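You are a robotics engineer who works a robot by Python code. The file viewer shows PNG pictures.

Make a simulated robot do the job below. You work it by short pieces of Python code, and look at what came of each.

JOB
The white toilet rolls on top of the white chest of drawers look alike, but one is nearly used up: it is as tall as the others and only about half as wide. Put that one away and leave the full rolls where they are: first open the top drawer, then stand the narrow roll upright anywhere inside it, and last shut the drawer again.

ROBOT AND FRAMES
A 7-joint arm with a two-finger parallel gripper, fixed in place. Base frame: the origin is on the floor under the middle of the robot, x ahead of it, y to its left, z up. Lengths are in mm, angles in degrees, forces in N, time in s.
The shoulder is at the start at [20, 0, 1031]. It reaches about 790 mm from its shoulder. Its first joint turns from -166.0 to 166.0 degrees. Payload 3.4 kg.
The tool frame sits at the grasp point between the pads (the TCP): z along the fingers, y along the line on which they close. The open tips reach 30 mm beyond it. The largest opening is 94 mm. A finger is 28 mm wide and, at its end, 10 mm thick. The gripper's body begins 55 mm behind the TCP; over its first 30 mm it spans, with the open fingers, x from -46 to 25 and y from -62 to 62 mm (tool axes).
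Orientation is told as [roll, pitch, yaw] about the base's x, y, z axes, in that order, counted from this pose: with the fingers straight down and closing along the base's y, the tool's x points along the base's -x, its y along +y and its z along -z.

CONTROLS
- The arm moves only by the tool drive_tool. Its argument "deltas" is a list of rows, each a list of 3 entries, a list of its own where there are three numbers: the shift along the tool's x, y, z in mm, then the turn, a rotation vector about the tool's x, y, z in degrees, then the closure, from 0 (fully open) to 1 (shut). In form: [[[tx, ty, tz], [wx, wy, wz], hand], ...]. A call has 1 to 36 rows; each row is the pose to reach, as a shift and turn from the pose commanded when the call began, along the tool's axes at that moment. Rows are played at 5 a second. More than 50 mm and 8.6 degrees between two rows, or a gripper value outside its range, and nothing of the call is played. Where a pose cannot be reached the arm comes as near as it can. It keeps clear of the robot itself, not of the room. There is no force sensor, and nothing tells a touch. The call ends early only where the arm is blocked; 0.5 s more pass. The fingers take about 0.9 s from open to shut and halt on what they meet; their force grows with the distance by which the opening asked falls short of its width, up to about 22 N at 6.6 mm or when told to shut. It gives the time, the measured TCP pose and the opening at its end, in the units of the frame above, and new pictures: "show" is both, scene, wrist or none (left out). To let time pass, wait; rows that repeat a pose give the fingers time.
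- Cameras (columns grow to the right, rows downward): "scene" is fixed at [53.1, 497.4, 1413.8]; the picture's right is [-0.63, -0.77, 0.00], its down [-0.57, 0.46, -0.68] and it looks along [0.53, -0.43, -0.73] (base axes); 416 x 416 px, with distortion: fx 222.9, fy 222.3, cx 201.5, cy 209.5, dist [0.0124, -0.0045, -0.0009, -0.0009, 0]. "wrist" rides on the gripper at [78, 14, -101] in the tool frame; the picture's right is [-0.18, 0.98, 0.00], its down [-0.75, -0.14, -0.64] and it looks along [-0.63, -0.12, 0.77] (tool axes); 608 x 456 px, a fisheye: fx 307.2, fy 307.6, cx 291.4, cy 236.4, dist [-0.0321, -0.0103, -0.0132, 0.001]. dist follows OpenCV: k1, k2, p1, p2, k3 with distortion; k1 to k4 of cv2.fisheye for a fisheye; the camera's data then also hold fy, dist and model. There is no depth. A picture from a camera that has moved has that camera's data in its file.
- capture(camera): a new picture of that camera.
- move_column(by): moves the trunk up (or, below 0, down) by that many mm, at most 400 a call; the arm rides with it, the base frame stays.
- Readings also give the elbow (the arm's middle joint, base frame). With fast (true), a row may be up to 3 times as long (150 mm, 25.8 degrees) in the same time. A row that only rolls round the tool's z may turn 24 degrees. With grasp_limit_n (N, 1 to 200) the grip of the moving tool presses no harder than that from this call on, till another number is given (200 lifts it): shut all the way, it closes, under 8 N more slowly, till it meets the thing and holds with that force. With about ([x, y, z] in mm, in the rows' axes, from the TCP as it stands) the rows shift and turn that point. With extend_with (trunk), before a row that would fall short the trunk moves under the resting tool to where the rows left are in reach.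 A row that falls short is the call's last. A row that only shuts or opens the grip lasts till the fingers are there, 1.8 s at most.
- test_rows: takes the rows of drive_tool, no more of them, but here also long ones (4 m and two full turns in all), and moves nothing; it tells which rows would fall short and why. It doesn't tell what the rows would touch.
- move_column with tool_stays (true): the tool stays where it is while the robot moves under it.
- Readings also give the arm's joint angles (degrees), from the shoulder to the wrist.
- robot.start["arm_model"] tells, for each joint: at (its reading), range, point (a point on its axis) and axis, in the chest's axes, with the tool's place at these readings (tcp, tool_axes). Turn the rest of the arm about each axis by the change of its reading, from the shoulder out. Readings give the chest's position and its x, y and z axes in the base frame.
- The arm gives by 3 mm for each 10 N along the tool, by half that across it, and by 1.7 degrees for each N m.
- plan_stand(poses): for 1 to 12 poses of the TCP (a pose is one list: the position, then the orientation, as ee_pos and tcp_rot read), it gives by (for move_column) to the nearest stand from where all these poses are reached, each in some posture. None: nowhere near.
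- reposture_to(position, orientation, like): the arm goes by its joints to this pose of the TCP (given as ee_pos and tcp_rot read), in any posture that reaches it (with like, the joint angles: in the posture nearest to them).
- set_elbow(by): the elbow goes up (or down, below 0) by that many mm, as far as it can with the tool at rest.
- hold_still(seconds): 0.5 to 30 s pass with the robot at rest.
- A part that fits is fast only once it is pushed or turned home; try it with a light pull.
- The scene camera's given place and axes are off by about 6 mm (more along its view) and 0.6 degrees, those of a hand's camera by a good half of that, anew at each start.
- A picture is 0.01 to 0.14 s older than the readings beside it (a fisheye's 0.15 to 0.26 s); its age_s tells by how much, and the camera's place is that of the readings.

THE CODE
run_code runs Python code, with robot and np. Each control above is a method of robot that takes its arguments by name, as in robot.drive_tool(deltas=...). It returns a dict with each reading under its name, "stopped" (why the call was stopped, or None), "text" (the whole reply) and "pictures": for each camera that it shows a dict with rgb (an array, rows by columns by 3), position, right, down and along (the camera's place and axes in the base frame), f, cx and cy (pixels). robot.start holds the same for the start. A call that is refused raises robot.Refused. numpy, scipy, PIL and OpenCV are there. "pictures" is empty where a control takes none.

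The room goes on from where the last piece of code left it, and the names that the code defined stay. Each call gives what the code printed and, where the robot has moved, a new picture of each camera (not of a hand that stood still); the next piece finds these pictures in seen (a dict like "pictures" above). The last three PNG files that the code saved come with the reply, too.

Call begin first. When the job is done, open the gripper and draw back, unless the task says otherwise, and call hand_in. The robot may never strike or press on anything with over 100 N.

Request:
begin()

```text
The code runs in /workdir/runs/start0.
time: 0.0
ee_pos: [336.3, 55.2, 1108.5]
tcp_rot: [-0.1, 0.1, 0.0]
finger_gap: 94.3
joint angles: [-6.0, 5.1, 4.4, 100.0, 1.5, 74.9, 9.0]
elbow: [81.3, 10.2, 1348.6]
trunk travel left (down, up): [-150.0, 236.0]
chest position: [0.9, 0.6, 1030.5]
chest axes: [[1.0, 0.0, -0.001], [0.0, 1.0, -0.0009], [0.001, 0.0009, 1.0]]
at 0 s; pictures: scene, wrist
```

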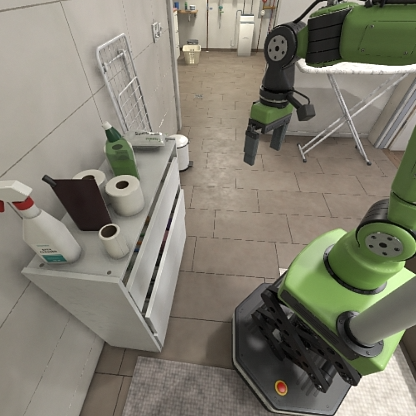

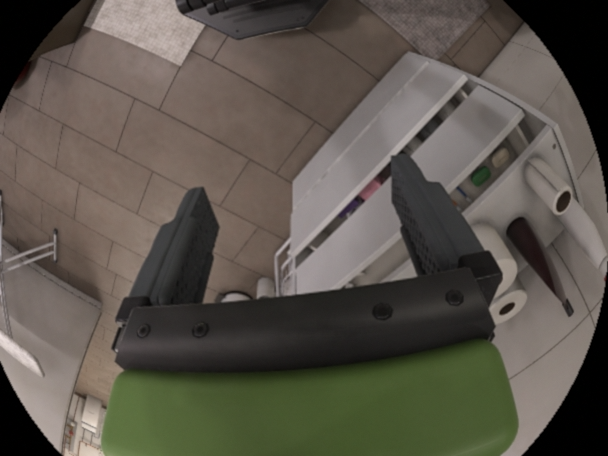

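```python
import json, cv2
from PIL import Image
s=robot.start
for k,v in s.items():
    if k!='pictures': print(k, v)
for c,p in s['pictures'].items():
    print(c,{k:v for k,v in p.items() if k!='rgb'})
Image.fromarray(s['pictures']['scene']['rgb']).resize((1248,1248),Image.BICUBIC).save('a.png')
Image.fromarray(s['pictures']['wrist']['rgb']).resize((1216,912),Image.BICUBIC).save('b.png')
```

```text
stopped None
text time: 0.0
ee_pos: [336.3, 55.2, 1108.5]
tcp_rot: [-0.1, 0.1, 0.0]
finger_gap: 94.3
joint angles: [-6.0, 5.1, 4.4, 100.0, 1.5, 74.9, 9.0]
elbow: [81.3, 10.2, 1348.6]
trunk travel left (down, up): [-150.0, 236.0]
chest position: [0.9, 0.6, 1030.5]
chest axes: [[1.0, 0.0, -0.001], [0.0, 1.0, -0.0009], [0.001, 0.0009, 1.0]]
time 0.0
ee_pos [336.3, 55.2, 1108.5]
tcp_rot [-0.1, 0.1, 0.0]
finger_gap 94.3
joint angles [-6.0, 5.1, 4.4, 100.0, 1.5, 74.9, 9.0]
elbow [81.3, 10.2, 1348.6]
trunk travel left (down, up) [-150.0, 236.0]
chest position [0.9, 0.6, 1030.5]
chest axes [[1.0, 0.0, -0.001], [0.0, 1.0, -0.0009], [0.001, 0.0009, 1.0]]
arm_model {'at': [-6.02, 5.14, 4.43, 100.01, 1.52, 74.86, 8.97], 'range': [[-164.0, 164.0], [-84.0, 118.0], [-147.0, 147.0], [2.0, 147.0], [-84.0, 84.0], [-115.0, 115.0], [-172.0, 172.0]], 'point': [[19.1, -0.8, -153.5], [19.0, -0.9, 0.8], [27.5, -0.1, 97.0], [81.1, 8.1, 318.4], [265.8, 42.2, 303.5], [334.3, 53.1, 284.8], [334.4, 53.1, 214.8]], 'axis': [[0.001, 0.0009, -1.0], [-0.105, 0.9945, 0.0008], [0.0881, 0.0085, 0.9961], [-0.1812, 0.9834, 0.0076], [-0.2571, -0.0399, -0.9656], [-0.156, 0.9878, 0.0007], [0.0009, 0.0009, -1.0]], 'slides': [False, False, False, False, False, False, False], 'tcp': [334.5, 53.2, 79.8], 'tool_axes': [[-1.0, 0.0, -0.0009], [0.0, 1.0, 0.0009], [0.0009, 0.0009, -1.0]]}
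scene {'position': array([  53.1,  497.4, 1413.8]), 'right': array([-0.6326, -0.7745,  0.    ]), 'down': array([-0.5659,  0.4622, -0.6827]), 'along': array([ 0.5287, -0.4319, -0.7307]), 'f': 222.9, 'cx': 201.5, 'cy': 209.5, 'fy': 222.3, 'dist': array([ 0.0124, -0.0045, -0.0009, -0.0009,  0.    ]), 'model': 'radial', 'age_s': 0.106}
wrist {'position': array([ 260.4,   69.5, 1208.5]), 'right': array([ 0.1844,  0.9828, -0.0025]), 'down': array([ 0.7534, -0.1397,  0.6426]), 'along': array([ 0.6312, -0.1204, -0.7662]), 'f': 307.2, 'cx': 291.4, 'cy': 236.4, 'fy': 307.6, 'dist': array([-0.0321, -0.0103, -0.0132,  0.001 ]), 'model': 'fisheye', 'age_s': 0.202}
at 0 s; pictures: a.png, b.png
```

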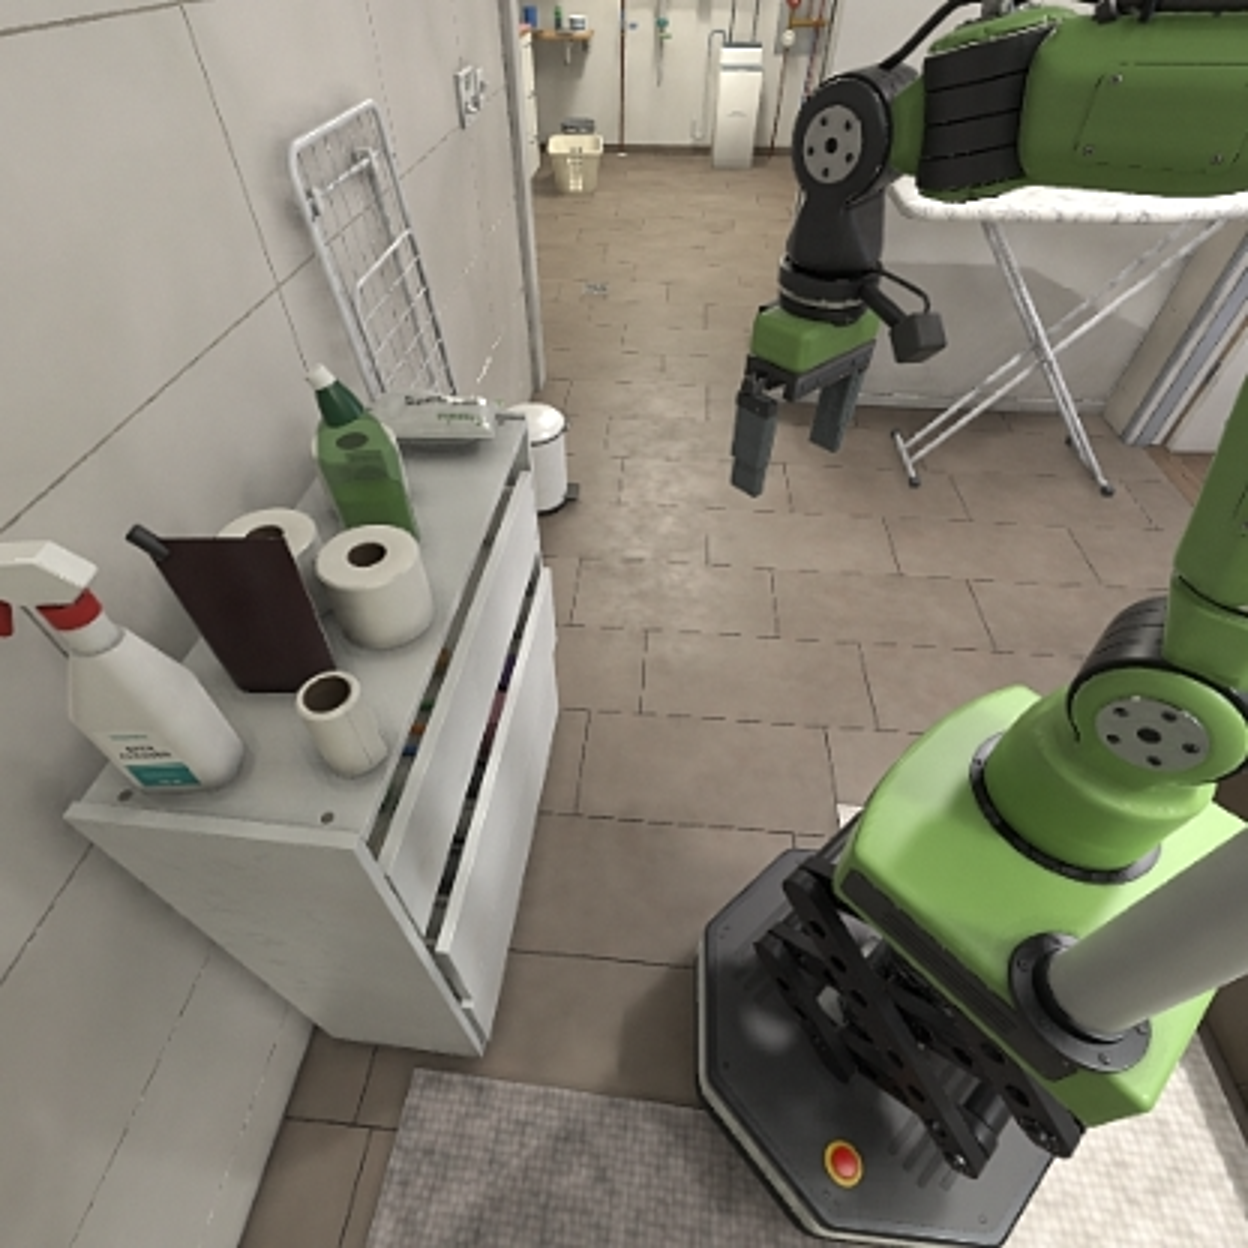

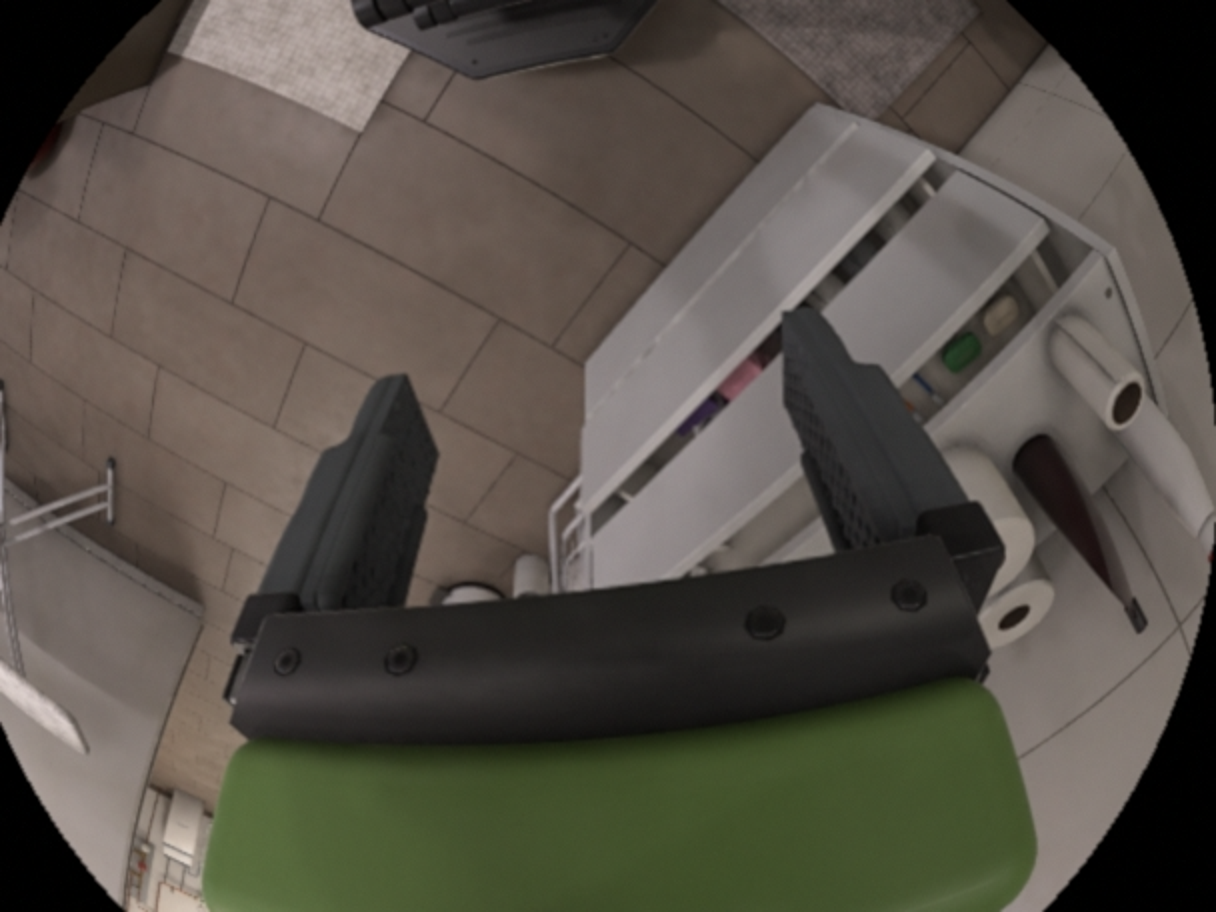

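```python
from scipy.spatial.transform import Rotation as Rot
def camR(p): return np.array([p['right'],p['down'],p['along']]).T
def K(p): return np.array([[p['f'],0,p['cx']],[0,p['fy'],p['cy']],[0,0,1.]])
def ray(p,uv):
    uv=np.array(uv,float).reshape(1,1,2)
    if p['model']=='fisheye':
        x=(uv[0,0,0]-p['cx'])/p['f']; y=(uv[0,0,1]-p['cy'])/p['fy']
        td=np.hypot(x,y); k=p['dist']; t=td
        for _ in range(30):
            f=t*(1+k[0]*t**2+k[1]*t**4+k[2]*t**6+k[3]*t**8)-td
            df=1+3*k[0]*t**2+5*k[1]*t**4+7*k[2]*t**6+9*k[3]*t**8
            t-=f/df
        d=np.array([np.sin(t)*x/max(td,1e-9),np.sin(t)*y/max(td,1e-9),np.cos(t)])
    else:
        n=cv2.undistortPoints(uv,K(p),np.array(p['dist']))[0,0]
        d=np.array([n[0],n[1],1.]); d/=np.linalg.norm(d)
    return np.array(p['position'],float), camR(p)@d
def proj(p,P):
    P=np.atleast_2d(np.array(P,float))
    c=(P-p['position'])@camR(p)
    if p['model']=='fisheye':
        r=np.hypot(c[:,0],c[:,1]); t=np.arctan2(r,c[:,2]); k=p['dist']
        td=t*(1+k[0]*t**2+k[1]*t**4+k[2]*t**6+k[3]*t**8)
        return np.c_[p['cx']+p['f']*td*c[:,0]/np.maximum(r,1e-9),p['cy']+p['fy']*td*c[:,1]/np.maximum(r,1e-9)]
    return cv2.projectPoints(c,np.zeros(3),np.zeros(3),K(p),np.array(p['dist']))[0][:,0]
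def tri(obs):
    A=np.zeros((3,3));b=np.zeros(3);rs=[]
    for p,uv in obs:
        o,d=ray(p,uv);M=np.eye(3)-np.outer(d,d);A+=M;b+=M@o;rs.append((o,M))
    X=np.linalg.solve(A,b)
    return X.round(1),[round(float(np.linalg.norm(M@(X-o))),1) for o,M in rs]
def onz(p,uv,z):
    o,d=ray(p,uv);return (o+d*(z-o[2])/d[2]).round(1)
def up(uv,s): return (np.array(uv,float)+0.5)/s-0.5
S0=s['pictures']['scene'];W0=s['pictures']['wrist']
print('bottom corner',tri([(S0,up((483,1055),3)),(W0,up((820,103),2))]))
print('top corner',tri([(S0,up((360,843),3)),(W0,up((1112,250),2))]))
print('screw',tri([(S0,up((327,818),3)),(W0,up((1108,293),2))]))
print('roll top',tri([(S0,up((327,692),3)),(W0,up((1126,403),2))]))
print('back roll top',tri([(S0,up((267,532),3)),(W0,up((1014,617),2))]))
print('drawer1 near corner',tri([(S0,up((384,860),3)),(W0,up((1043,224),2))]))
print('drawer2 near corner',tri([(S0,up((442,950),3)),(W0,up((930,155),2))]))
print('pouch tip',tri([(S0,up((132,530),3)),(W0,up((1142,628),2))]))
```

```text
bottom corner (array([398.2, 502.8,  22.3]), [6.0, 6.0])
top corner (array([403.9, 496.8, 839.4]), [0.1, 0.1])
screw (array([451.5, 509.8, 830.6]), [0.5, 0.5])
roll top (array([500. , 456.5, 929.6]), [2.2, 2.2])
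back roll top (array([753.9, 415.4, 933.8]), [3.3, 3.3])
drawer1 near corner (array([424. , 484.8, 744.2]), [4.4, 4.4])
drawer2 near corner (array([409.1, 479.2, 503.4]), [1.9, 1.9])
pouch tip (array([ 690.8,  524.2, 1031.9]), [1.7, 1.7])
at 0 s; pictures: none, as the robot has not moved
```

```python
for n,uv in dict(nearfront=(362,843),farfront=(527,420),nearback=(68,815),roll_base=(355,745),spray=(185,770),pouch1=(245,690),pouch2=(325,688),full=(385,615),green=(385,535)).items():
    print(n,onz(S0,up(uv,3),835))
print('floor',onz(S0,up((483,1055),3),0),onz(S0,up((330,1040),3),0),onz(S0,up((557,715),3),0))
print('floor W',onz(W0,up((820,103),2),0),onz(W0,up((587,358),2),0))
print('top full',onz(S0,up((367,555),3),930))
```

```text
nearfront [405.4 495.5 835. ]
farfront [926.8 -47.1 835. ]
nearback [604.7 694.7 835. ]
roll_base [508.1 454.7 835. ]
spray [586.4 596.3 835. ]
pouch1 [649.7 516.1 835. ]
pouch2 [597.6 448.  835. ]
full [658.7 346.2 835. ]
green [798.3 276.1 835. ]
floor [397.7 501.2   0. ] [595.5 704.7   0. ] [920.5 -49.5   0. ]
floor W [406.7 513.2   0. ] [926.1 -50.1   0. ]
top full [656.6 343.8 930. ]
at 0 s; pictures: none, as the robot has not moved
```

```python
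R0=np.diag([-1.,1,-1])
def RfromRPY(r): return Rot.from_euler('xyz',r,degrees=True).as_matrix()@R0
def RPY(R): return Rot.from_matrix(R@R0.T).as_euler('xyz',degrees=True)
C0=np.array([405.,496,0]); U=np.array([0.693,-0.721,0]);U/=np.linalg.norm(U); V=np.array([-U[1],U[0],0]); Z=np.array([0,0,1.])
def B(u,v,z): return C0+u*U+v*V+z*Z
def Cc(P): P=np.array(P,float)-C0; return np.array([P@U,P@V,P@Z]).round(1)
st={'p':np.array(s['ee_pos']),'R':RfromRPY(s['tcp_rot']),'g':0.0,'last':s}
def rows_for(wps,step=40,astep=7,p0=None,Rr0=None):
    p0=st['p'] if p0 is None else p0; Rs=st['R'] if Rr0 is None else Rr0
    rows=[];pc,Rc=p0,Rs
    for p,R,g in wps:
        p=np.array(p,float)
        rv=Rot.from_matrix(Rc.T@R).as_rotvec()
        n=int(max(1,np.ceil(np.linalg.norm(p-pc)/step),np.ceil(np.degrees(np.linalg.norm(rv))/astep)))
        for i in range(1,n+1):
            pi=pc+(p-pc)*i/n; Ri=Rc@Rot.from_rotvec(rv*i/n).as_matrix()
            rows.append((pi,Ri,g))
        pc,Rc=p,R
    return rows
def enc(rows,p0,Rs):
    return [[(Rs.T@(p-p0)).round(3).tolist(),np.degrees(Rot.from_matrix(Rs.T@R).as_rotvec()).round(4).tolist(),float(g)] for p,R,g in rows]
def report(r):
    print('t',r.get('time'),'pos',r['ee_pos'],'chest',Cc(r['ee_pos']),'rot',r['tcp_rot'],'gap',r['finger_gap'],'J',r['joint angles'],'elbow',r['elbow'],'trunk',r['trunk travel left (down, up)'],'stopped',r['stopped'])
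def go(wps,step=40,astep=7,**kw):
    rows=rows_for(wps,step,astep)
    while rows:
        ch,rows=rows[:36],rows[36:]
        r=robot.drive_tool(deltas=enc(ch,st['p'],st['R']),**kw)
        st['last']=r
        if r['stopped']:
            print('STOPPED',r['text']); st['p']=np.array(r['ee_pos']);st['R']=RfromRPY(r['tcp_rot']); st['g']=ch[-1][2];break
        st['p'],st['R'],st['g']=ch[-1]
        e=np.linalg.norm(np.array(r['ee_pos'])-st['p'])
        if e>3: print('pos err',e, r['text'])
    report(r); return r
def test(wps,step=40,astep=7):
    rows=rows_for(wps,step,astep)
    r=robot.test_rows(deltas=enc(rows[:36],st['p'],st['R'])); print(r['text'])
def save(p,name,sc=2,crop=None,rot=False):
    im=Image.fromarray(p['rgb'])
    if crop: im=im.crop(crop)
    im=im.resize((int(im.width*sc),int(im.height*sc)),Image.BICUBIC)
    if rot: im=im.rotate(180)
    im.save(name)
def cap(c): return robot.capture(camera=c)['pictures'][c]
yawV=np.degrees(np.arctan2(V[1],V[0]));print(yawV, Cc(st['p']))
wp=[(B(330,-230,1020),RfromRPY([0,0,yawV+10]),0)]
test(wp)
```

```text
43.86557836902299 [ 270.2 -355.  1108.5]
every row is in reach
at 0 s; pictures: scene, wrist
```

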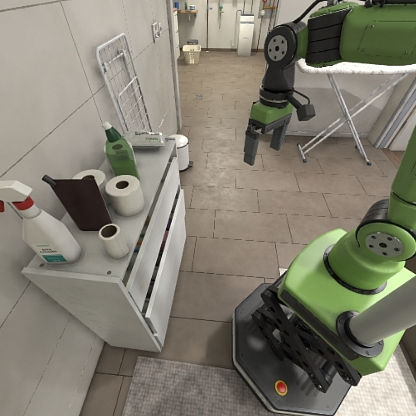

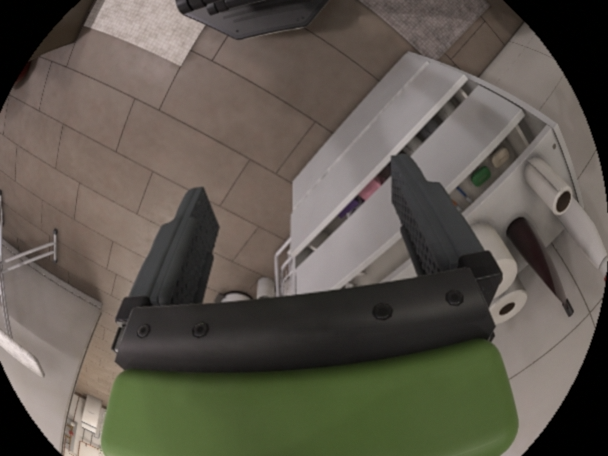

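```python
wp=[(B(300,-220,950),RfromRPY([0,-35,yawV+8]),0)]
test(wp)
r=go(wp)
W1=cap('wrist'); save(W1,'a.png',2,rot=False)
```

```text
every row is in reach
t 2.3 pos [454.0, 126.1, 951.2] chest [ 300.6 -221.   951.2] rot [0.1, -34.9, 51.8] gap 94.3 J [2.3, 28.3, 3.5, 114.6, -25.7, 12.4, -40.3] elbow [205.9, -6.6, 1298.9] trunk [-150.0, 236.0] stopped None
at 2 s; pictures: scene, wrist, a.png
```

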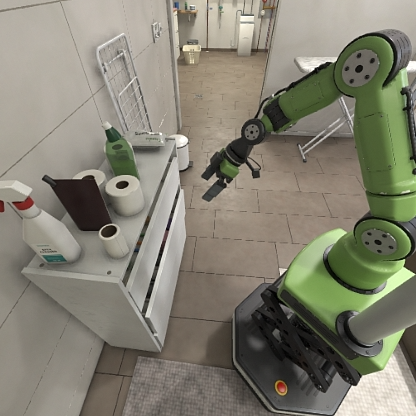

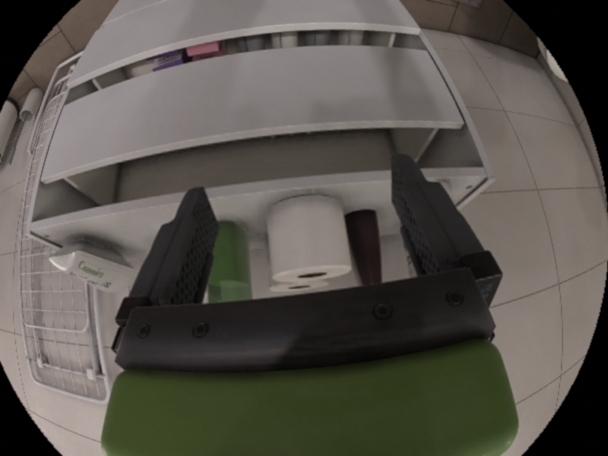

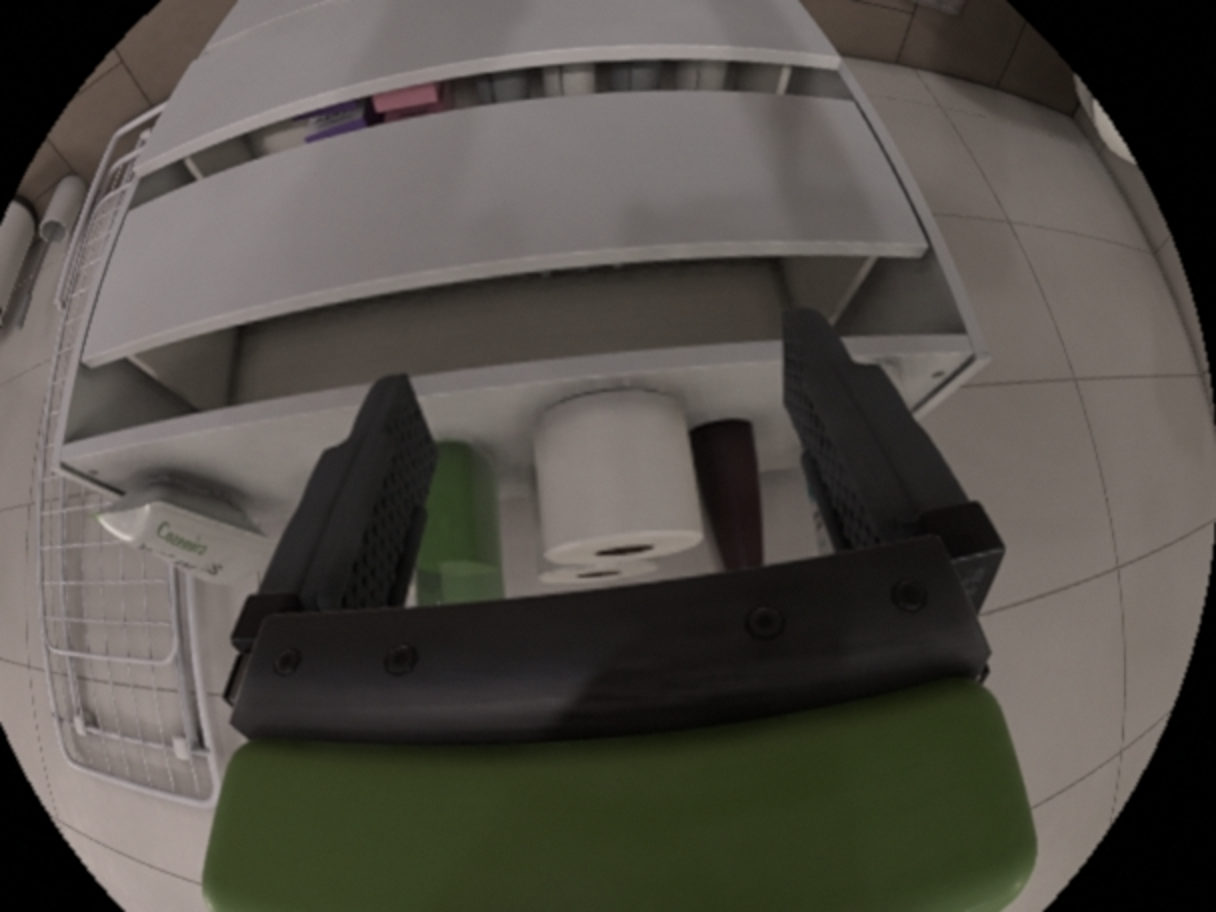

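```python
wp=[(B(300,-200,800),RfromRPY([0,-55,yawV+8]),0)]
test(wp)
r=go(wp)
W2=cap('wrist'); save(W2,'a.png',2)
```

```text
every row is in reach
t 3.9 pos [469.1, 139.3, 800.3] chest [ 301.6 -201.   800.3] rot [-0.1, -55.2, 52.0] gap 94.3 J [12.9, 63.0, 6.9, 117.2, -45.7, -23.1, -73.0] elbow [313.1, -59.3, 1148.0] trunk [-150.0, 236.0] stopped None
at 4 s; pictures: scene, wrist, a.png
```

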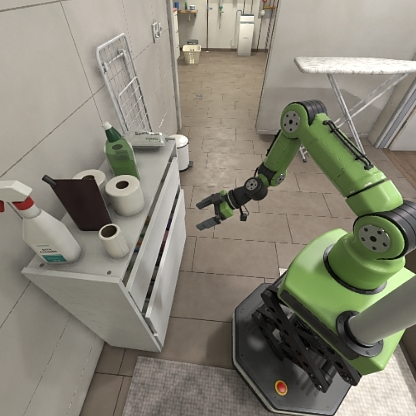

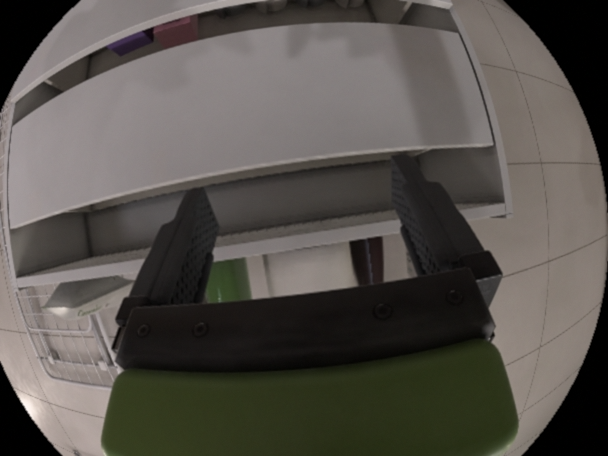

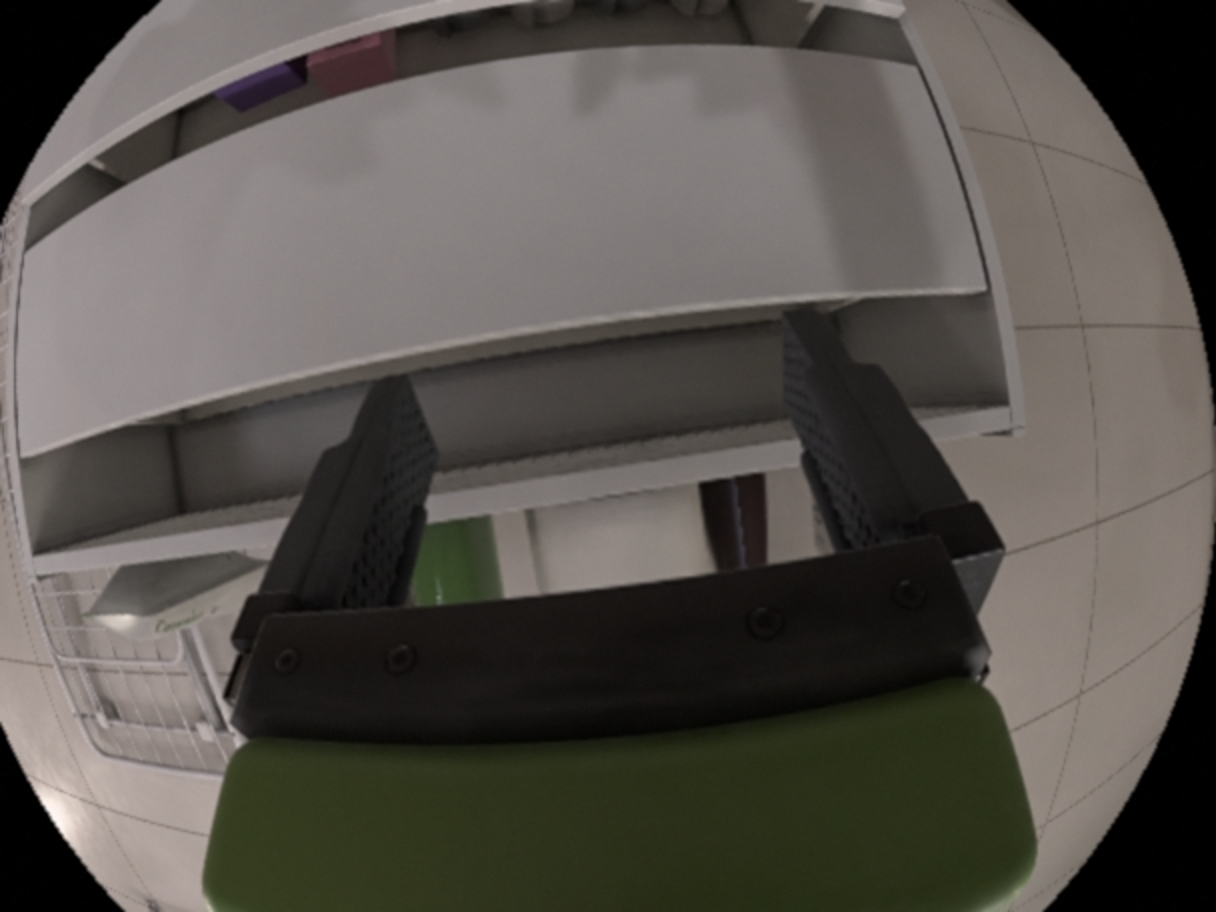

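```python
def crop(p,c,half=40,sc=8,gain=1.0):
    x0=int(c[0]-half);y0=int(c[1]-half)
    im=Image.fromarray(p['rgb']).crop((x0,y0,x0+2*half,y0+2*half)).resize((2*half*sc,2*half*sc),Image.BICUBIC)
    a=np.clip(np.array(im).astype(float)*gain,0,255).astype(np.uint8).copy()
    for x in range((x0//10+1)*10,x0+2*half,10):
        X=int((x-x0+0.5)*sc); cv2.line(a,(X,0),(X,8),(255,255,0),1); cv2.putText(a,str(x),(X-14,22),0,0.4,(255,255,0),1)
        for y in range((y0//10+1)*10,y0+2*half,10):
            Y=int((y-y0+0.5)*sc); cv2.circle(a,(X,Y),1,(0,255,255),-1)
    for y in range((y0//10+1)*10,y0+2*half,10):
        Y=int((y-y0+0.5)*sc); cv2.line(a,(0,Y),(8,Y),(255,255,0),1); cv2.putText(a,str(y),(10,Y+4),0,0.4,(255,255,0),1)
    return a
def sheet(ims,name,cols=2):
    while len(ims)%cols: ims.append(np.zeros_like(ims[0]))
    Image.fromarray(np.vstack([np.hstack(ims[i:i+cols]) for i in range(0,len(ims),cols)])).save(name)
sheet([crop(W1,(470,155),45,7,1.4),crop(W2,(495,180),45,7,1.4),crop(W1,(48,205),45,7,1.4),crop(W2,(45,255),45,7,1.4)],'a.png')
sheet([crop(W0,(530,120),45,7,1.4),crop(S0,(120,285),45,7,1.0),crop(S0,(170,155),45,7,1.0),crop(W1,(420,45),45,7,1.4)],'b.png')
```

```text
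at 4 s; pictures: a.png, b.png
```

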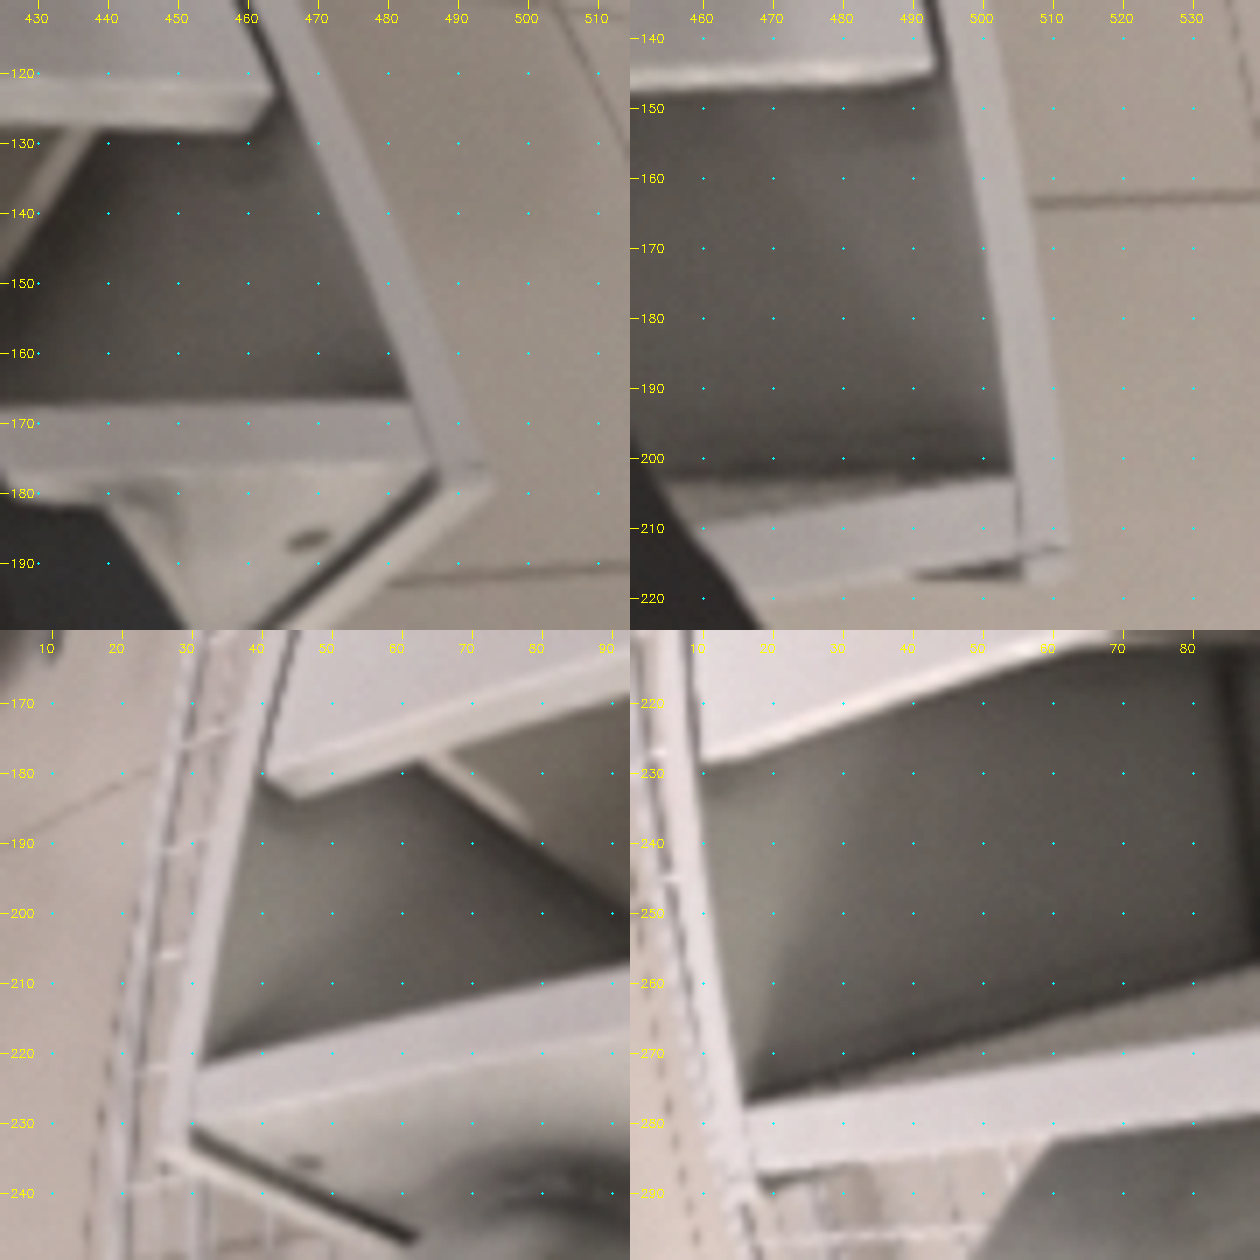

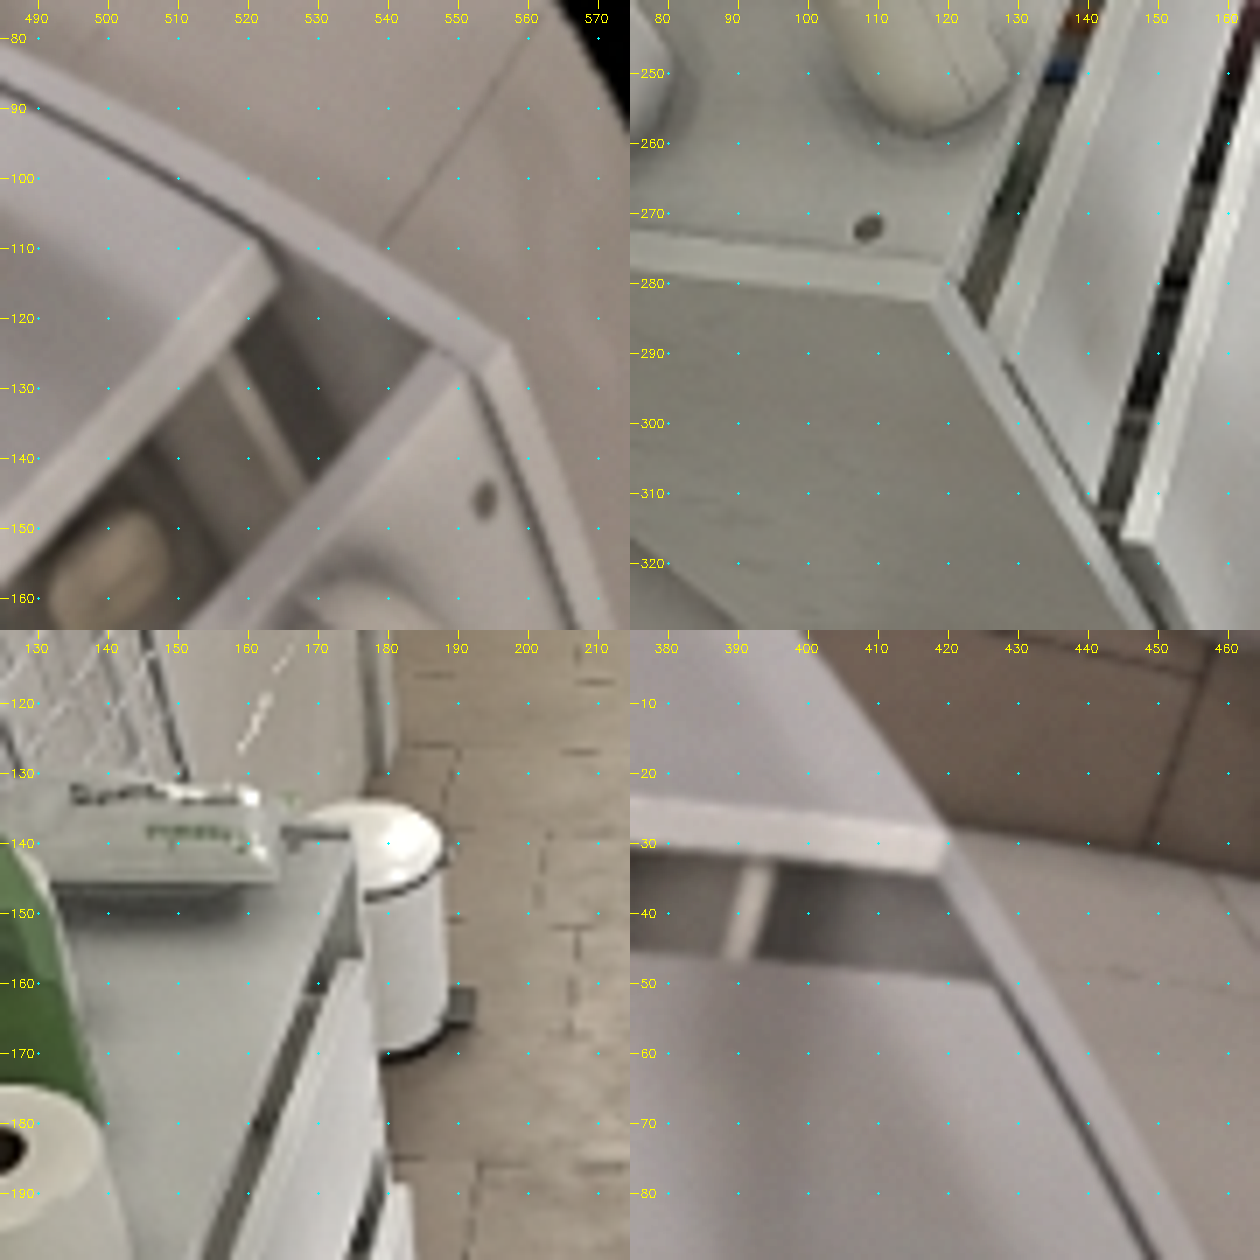

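```python
def T(n,obs):
    X,e=tri(obs); print(n,X,Cc(X),e); return X
T('d1 near front',[(W1,(463.7,122.7)),(W2,(493,143.5)),(W0,(521,109)),(S0,(128,291))])
T('d1 near front W',[(W1,(463.7,122.7)),(W2,(493,143.5)),(W0,(521,109))])
T('d1 near back',[(W1,(460.3,128.3)),(W0,(525,115)),(W2,(489,146.5))])
T('d1 far front',[(W1,(40.5,180)),(W2,(10,228.5)),(S0,(176.5,156.3))])
T('d1 far front W',[(W1,(40.5,180)),(W2,(10,228.5))])
T('top board near low',[(W1,(483.5,167)),(W2,(504.5,202.5)),(W0,(545.5,123.5))])
T('top board near hi',[(W1,(487,176)),(W2,(505.5,213.5)),(W0,(550.5,127.5))])
T('top board far low',[(W1,(31,221.5)),(W2,(15.7,278))])
T('top board far hi',[(W1,(30,230.5)),(W2,(17,287)),(S0,(174.5,140))])
T('screw',[(W1,(468.6,186.7)),(W0,(553.8,146)),(S0,(108.7,272.2))])
T('side top',[(W1,(495,178.5)),(W2,(513,216.5)),(W0,(557.5,124)),(S0,(118,282.5))])
T('d2 near front',[(W1,(420.5,28.5)),(S0,(149,317)),(W0,(464,75))])
```

```text
d1 near front [413.1 489.5 738.4] [ 10.3   1.3 738.4] [3.9, 2.8, 4.1, 4.8]
d1 near front W [411.2 483.9 740.2] [ 13.   -3.9 740.2] [2.7, 2.2, 3.8]
d1 near back [421.1 494.6 742.3] [ 12.2  10.6 742.3] [1.8, 5.2, 3.6]
d1 far front [919.  -37.5 740.9] [740.8   0.9 740.9] [6.2, 3.4, 4.3]
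d1 far front W [913.1 -35.3 740.7] [735.1  -1.9 740.7] [4.4, 4.4]
top board near low [407.4 484.2 820.8] [ 10.2  -6.4 820.8] [2.8, 2.0, 3.5]
top board near hi [407.4 484.6 835.8] [  9.9  -6.2 835.8] [3.4, 2.1, 4.2]
top board far low [913.4 -39.2 819.6] [738.2  -4.3 819.6] [4.1, 4.1]
top board far hi [925.6 -41.5 834.2] [748.3   2.9 834.2] [5.4, 5.2, 1.3]
screw [446.5 508.  834.9] [ 20.1  38.2 834.9] [4.5, 3.5, 3.0]
side top [397.9 501.4 840.7] [ -8.8  -1.4 840.7] [4.2, 2.0, 3.7, 2.9]
d2 near front [397.3 473.1 514.7] [ 11.2 -21.4 514.7] [4.0, 1.9, 5.6]
at 4 s; pictures: none, as the robot has not moved
```

```python
yawH=yawV-90
RH=RfromRPY([32,0,yawH])
wp=[(B(320,-220,900),RfromRPY([0,-20,yawV-20]),0),(B(375,-150,850),RH,0)]
test(wp)
print(robot.plan_stand(poses=[list(B(375,-30,750))+[32,0,yawH],list(B(375,-250,750))+[32,0,yawH],list(B(95,45,910))+[0,0,yawH],list(B(300,-100,670))+[0,0,yawH]])['text'])
```

```text
every row is in reach
by: None
at 4 s; pictures: scene, wrist
```

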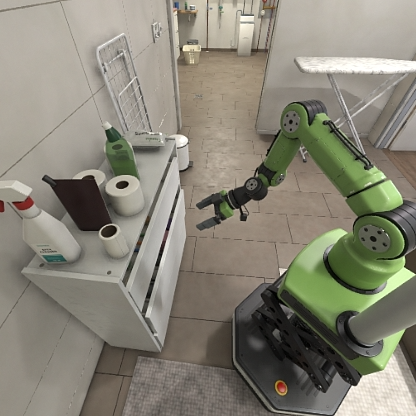

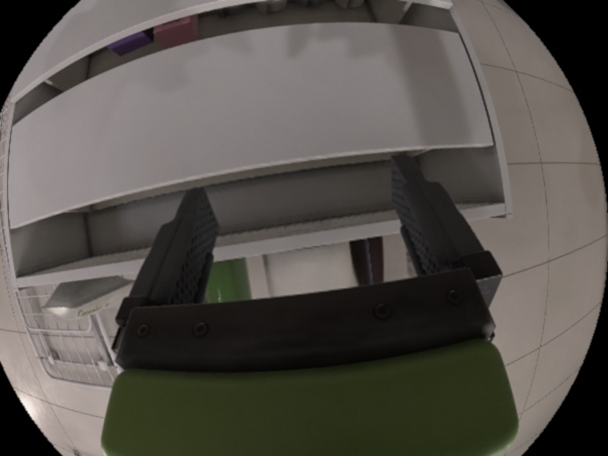

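```python
def ps(poses): 
    return robot.plan_stand(poses=[[float(x) for x in p] for p in poses])['text']
for p in [list(B(375,-30,750))+[32,0,yawH],list(B(375,-250,750))+[32,0,yawH],list(B(95,45,910))+[0,0,yawH],list(B(300,-100,670))+[0,0,yawH],
          list(B(95,45,900))+[0,-30,yawV],list(B(95,45,900))+[0,-45,yawV],list(B(300,-100,660))+[0,-40,yawH],list(B(300,-100,660))+[0,-40,yawH+30],list(B(300,-30,750))+[32,0,yawH]]:
    print(np.round(p),ps([p]))
```

```text
[643. 205. 750.  32.   0. -46.] by: None
[485.  52. 750.  32.   0. -46.] by: 0.0
[503. 459. 910.   0.   0. -46.] by: None
[541. 210. 670.   0.   0. -46.] by: None
[503. 459. 900.   0. -30.  44.] by: None
[503. 459. 900.   0. -45.  44.] by: 0.0
[541. 210. 660.   0. -40. -46.] by: -100.0
[541. 210. 660.   0. -40. -16.] by: -100.0
[591. 259. 750.  32.   0. -46.] by: -100.0
at 4 s; pictures: scene, wrist
```

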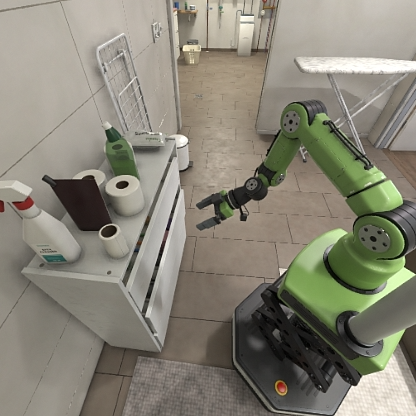

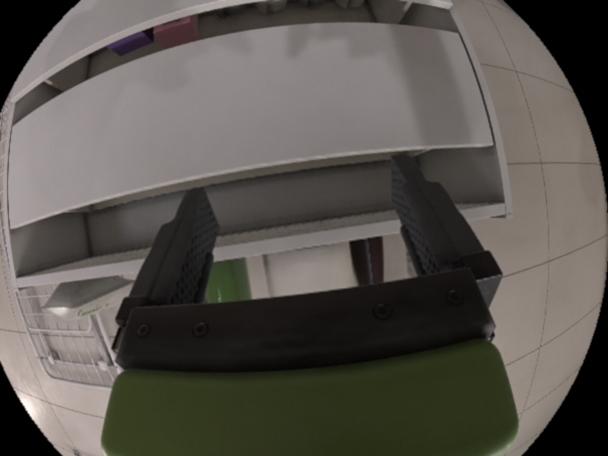

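```python
from scipy.optimize import least_squares
am=s['arm_model']; q0=np.array(am['at']); PT=np.array(am['point']); AX=np.array(am['axis']); AX/=np.linalg.norm(AX,axis=1)[:,None]
RG=np.array(am['range']); TC=np.array(am['tcp']); TA=np.array(am['tool_axes']).T
CH=np.array(s['chest position'])
def fk(q,dz=0,full=False):
    R=np.eye(3);t=np.zeros(3);pts=[]
    for i in range(7):
        pts.append(R@PT[i]+t)
        Ri=Rot.from_rotvec(AX[i]*np.radians(q[i]-q0[i])).as_matrix()
        t=R@(PT[i]-Ri@PT[i])+t;R=R@Ri
    o=CH+[0,0,dz]
    if full: return np.array(pts+[R@TC+t])+o
    return R@TC+t+o,R@TA
def ik(p,R,dz,qs,w=0.02):
    qs=np.clip(np.array(qs,float),RG[:,0]+1,RG[:,1]-1)
    def f(q):
        pp,RR=fk(q,dz); return np.r_[pp-p,np.degrees(Rot.from_matrix(RR.T@R).as_rotvec())*3,w*(q-qs)]
    r=least_squares(f,qs,bounds=(RG[:,0],RG[:,1]))
    return r.x.round(0),round(float(np.linalg.norm(r.fun[:6])),1)
print(fk(r['joint angles'])[0],r['ee_pos'])
print(Cc(fk(q0,0,True)[1]))
for dz in (-150,-100):
  for u in (150,200,250,300,375):
    print(dz,u,ik(B(u,-35,735),RH,dz,[0,50,0,70,0,50,50]),ik(B(u,-260,735),RH,dz,[0,50,0,70,0,50,50]))
```

```text
[466.82639332 138.36153214 802.4237319 ] [469.1, 139.3, 800.3]
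[  91.  -621.6 1031.3]
-150 150 (array([-28.,  52.,  17.,  82.,   9.,  15.,  76.]), 0.0) (array([-19.,  27.,  13., 142.,  -2., -20.,  75.]), 0.0)
-150 200 (array([-23.,  53.,  16.,  79.,   5.,  17.,  72.]), 0.0) (array([ -9.,  29.,  11., 138.,  -9., -15.,  63.]), 0.0)
-150 250 (array([-17.,  55.,  15.,  74.,   2.,  21.,  68.]), 0.0) (array([ -1.,  31.,   9., 133., -14., -10.,  55.]), 0.0)
-150 300 (array([-13.,  58.,  15.,  67.,  -1.,  27.,  64.]), 0.0) (array([  5.,  33.,   7., 126., -17.,  -3.,  49.]), 0.0)
-150 375 (array([-7., 67., 15., 49., -4., 39., 59.]), 0.0) (array([ 13.,  39.,   6., 113., -21.,   8.,  44.]), 0.0)
-100 150 (array([-28.,  58.,  17.,  83.,   9.,   9.,  76.]), 0.0) (array([-21.,  38.,  12., 142.,  -2., -31.,  73.]), 0.0)
-100 200 (array([-23.,  59.,  16.,  80.,   5.,  12.,  71.]), 0.0) (array([ -9.,  39.,  11., 138.,  -8., -25.,  61.]), 0.0)
-100 250 (array([-18.,  61.,  15.,  74.,   1.,  16.,  67.]), 0.0) (array([ -1.,  40.,  10., 133., -13., -19.,  51.]), 0.0)
-100 300 (array([-13.,  64.,  14.,  67.,  -2.,  21.,  63.]), 0.0) (array([  6.,  42.,   8., 126., -17., -11.,  45.]), 0.0)
-100 375 (array([-7., 72., 15., 49., -5., 33., 58.]), 0.0) (array([ 13.,  46.,   6., 113., -20.,   1.,  41.]), 0.0)
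at 4 s; pictures: none, as the robot has not moved
```

```python
wp=[(B(290,-230,900),RfromRPY([0,-20,yawV-20]),0),(B(280,-180,900),RH,0)]
test(wp)
r=go(wp)
W3=cap('wrist')
r=robot.move_column(by=-140,tool_stays=True); report(r)
W3=cap('wrist'); S3=cap('scene'); save(W3,'a.png',2)
```

```text
every row is in reach
t 8.0 pos [471.6, 169.0, 901.4] chest [ 281.9 -178.6  901.4] rot [32.0, -0.1, -46.2] gap 94.3 J [-3.6, 36.2, 11.6, 111.8, -9.8, 4.9, 60.6] elbow [234.7, 21.8, 1273.8] trunk [-150.0, 236.0] stopped None
t 10.7 pos [471.7, 168.3, 902.6] chest [ 282.5 -179.   902.6] rot [32.0, -0.1, -46.2] gap 94.3 J [-1.6, 21.3, 13.1, 100.5, -13.0, 30.1, 68.3] elbow [166.6, 11.4, 1180.2] trunk [-10.0, 376.0] stopped None
at 11 s; pictures: scene, wrist, a.png
```

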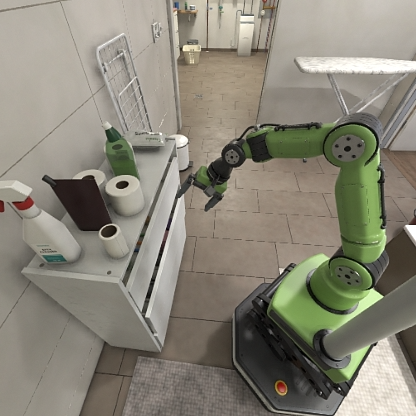

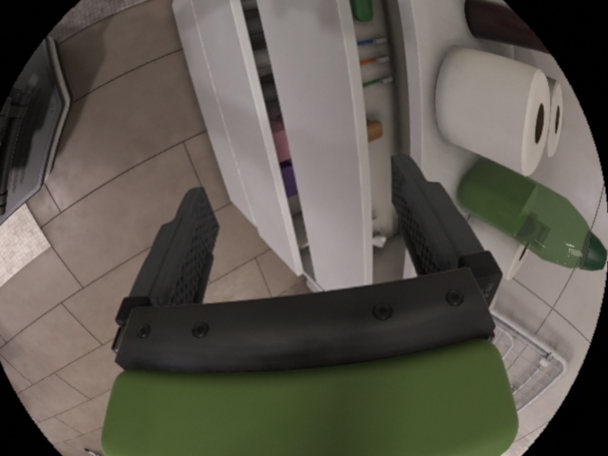

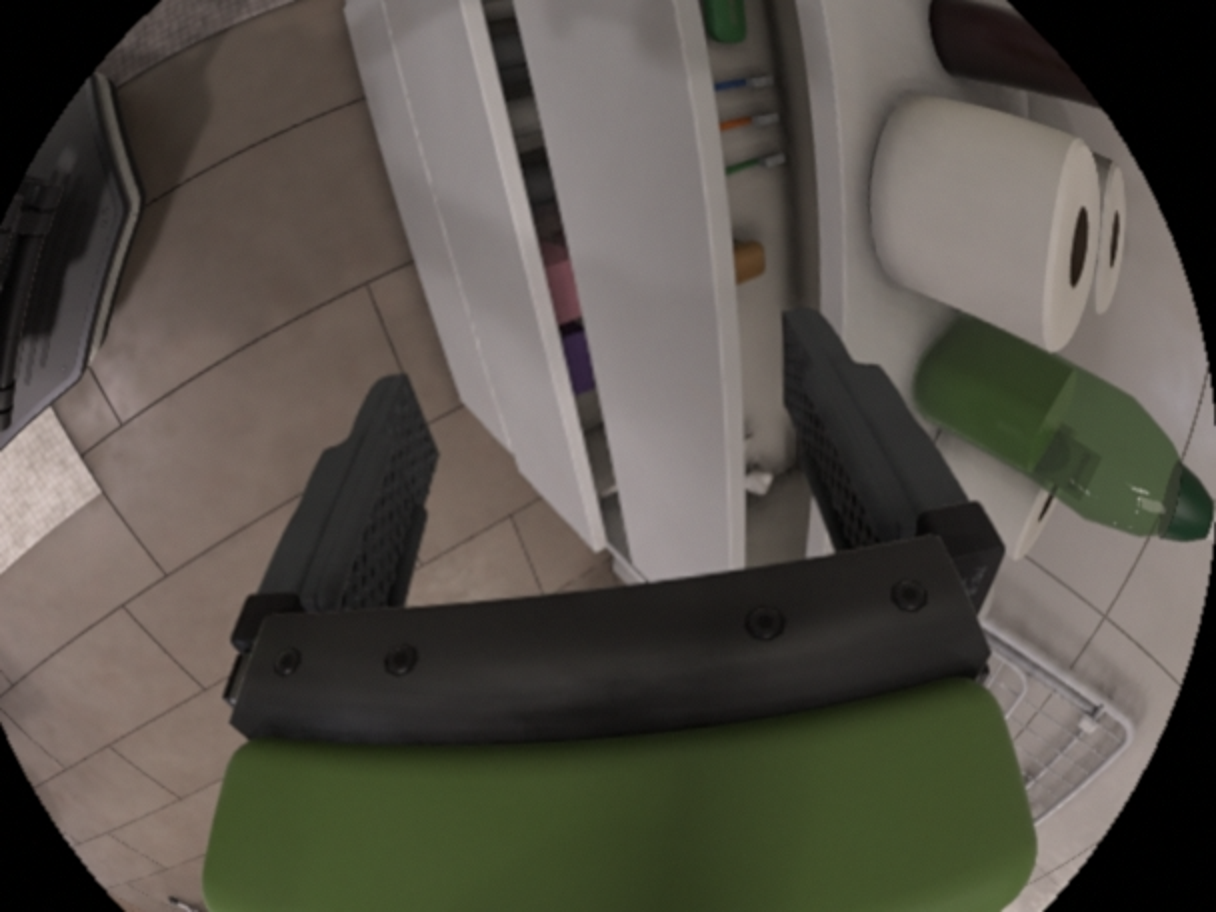

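```python
def overlay(p,lines,name,sc=2,gain=1.3):
    a=np.array(Image.fromarray(p['rgb']).resize((p['rgb'].shape[1]*sc,p['rgb'].shape[0]*sc),Image.BICUBIC))
    a=np.clip(a*gain,0,255).astype(np.uint8).copy()
    for (A,Bb,col) in lines:
        pts=np.linspace(A,Bb,40)
        for x,y in (proj(p,pts)+0.5)*sc-0.5:
            if abs(x)<5000 and abs(y)<5000: cv2.circle(a,(int(round(x)),int(round(y))),1,col,-1)
    Image.fromarray(a).save(name)
def edges(d=0):
    return [(B(10,-2-d,740),B(740,-2-d,740),(255,0,0)),(B(10,13-d,740),B(740,13-d,740),(255,128,0)),(B(10,-3,820),B(740,-3,820),(0,0,255)),(B(10,-3,835),B(740,-3,835),(0,200,255))]
th=37
RH=RfromRPY([th,0,yawH])
def hook(E,d,c,R,u=280):
    return B(u,E[0],E[1])+(d-30)*R[:,2]+(c-47)*R[:,1]
p=hook((13,740),-40,10,RH); print(Cc(p))
r=go([(p,RH,0)],step=25)
W4=cap('wrist'); overlay(W4,edges(),'a.png'); overlay(W3,edges(),'b.png')
```

```text
[280.  -58.7 773.6]
pos err 3.459035525040213 time: 12.8
ee_pos: [559.3, 251.6, 775.0]
tcp_rot: [37.0, 0.1, -45.9]
finger_gap: 94.3
joint angles: [-11.3, 48.5, 13.4, 83.4, -6.1, 15.2, 66.5]
elbow: [274.7, 60.5, 1076.8]
joints allow a turn about the tool's z of: [160.0, -290.0]
trunk travel left (down, up): [-10.0, 376.0]
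chest position: [1.3, 1.5, 889.2]
chest axes: [[1.0, 0.0, -0.0018], [0.0, 1.0, -0.0012], [0.0018, 0.0012, 1.0]]
t 12.8 pos [559.3, 251.6, 775.0] chest [283.1 -58.1 775. ] rot [37.0, 0.1, -45.9] gap 94.3 J [-11.3, 48.5, 13.4, 83.4, -6.1, 15.2, 66.5] elbow [274.7, 60.5, 1076.8] trunk [-10.0, 376.0] stopped None
at 13 s; pictures: scene, wrist, a.png, b.png
```

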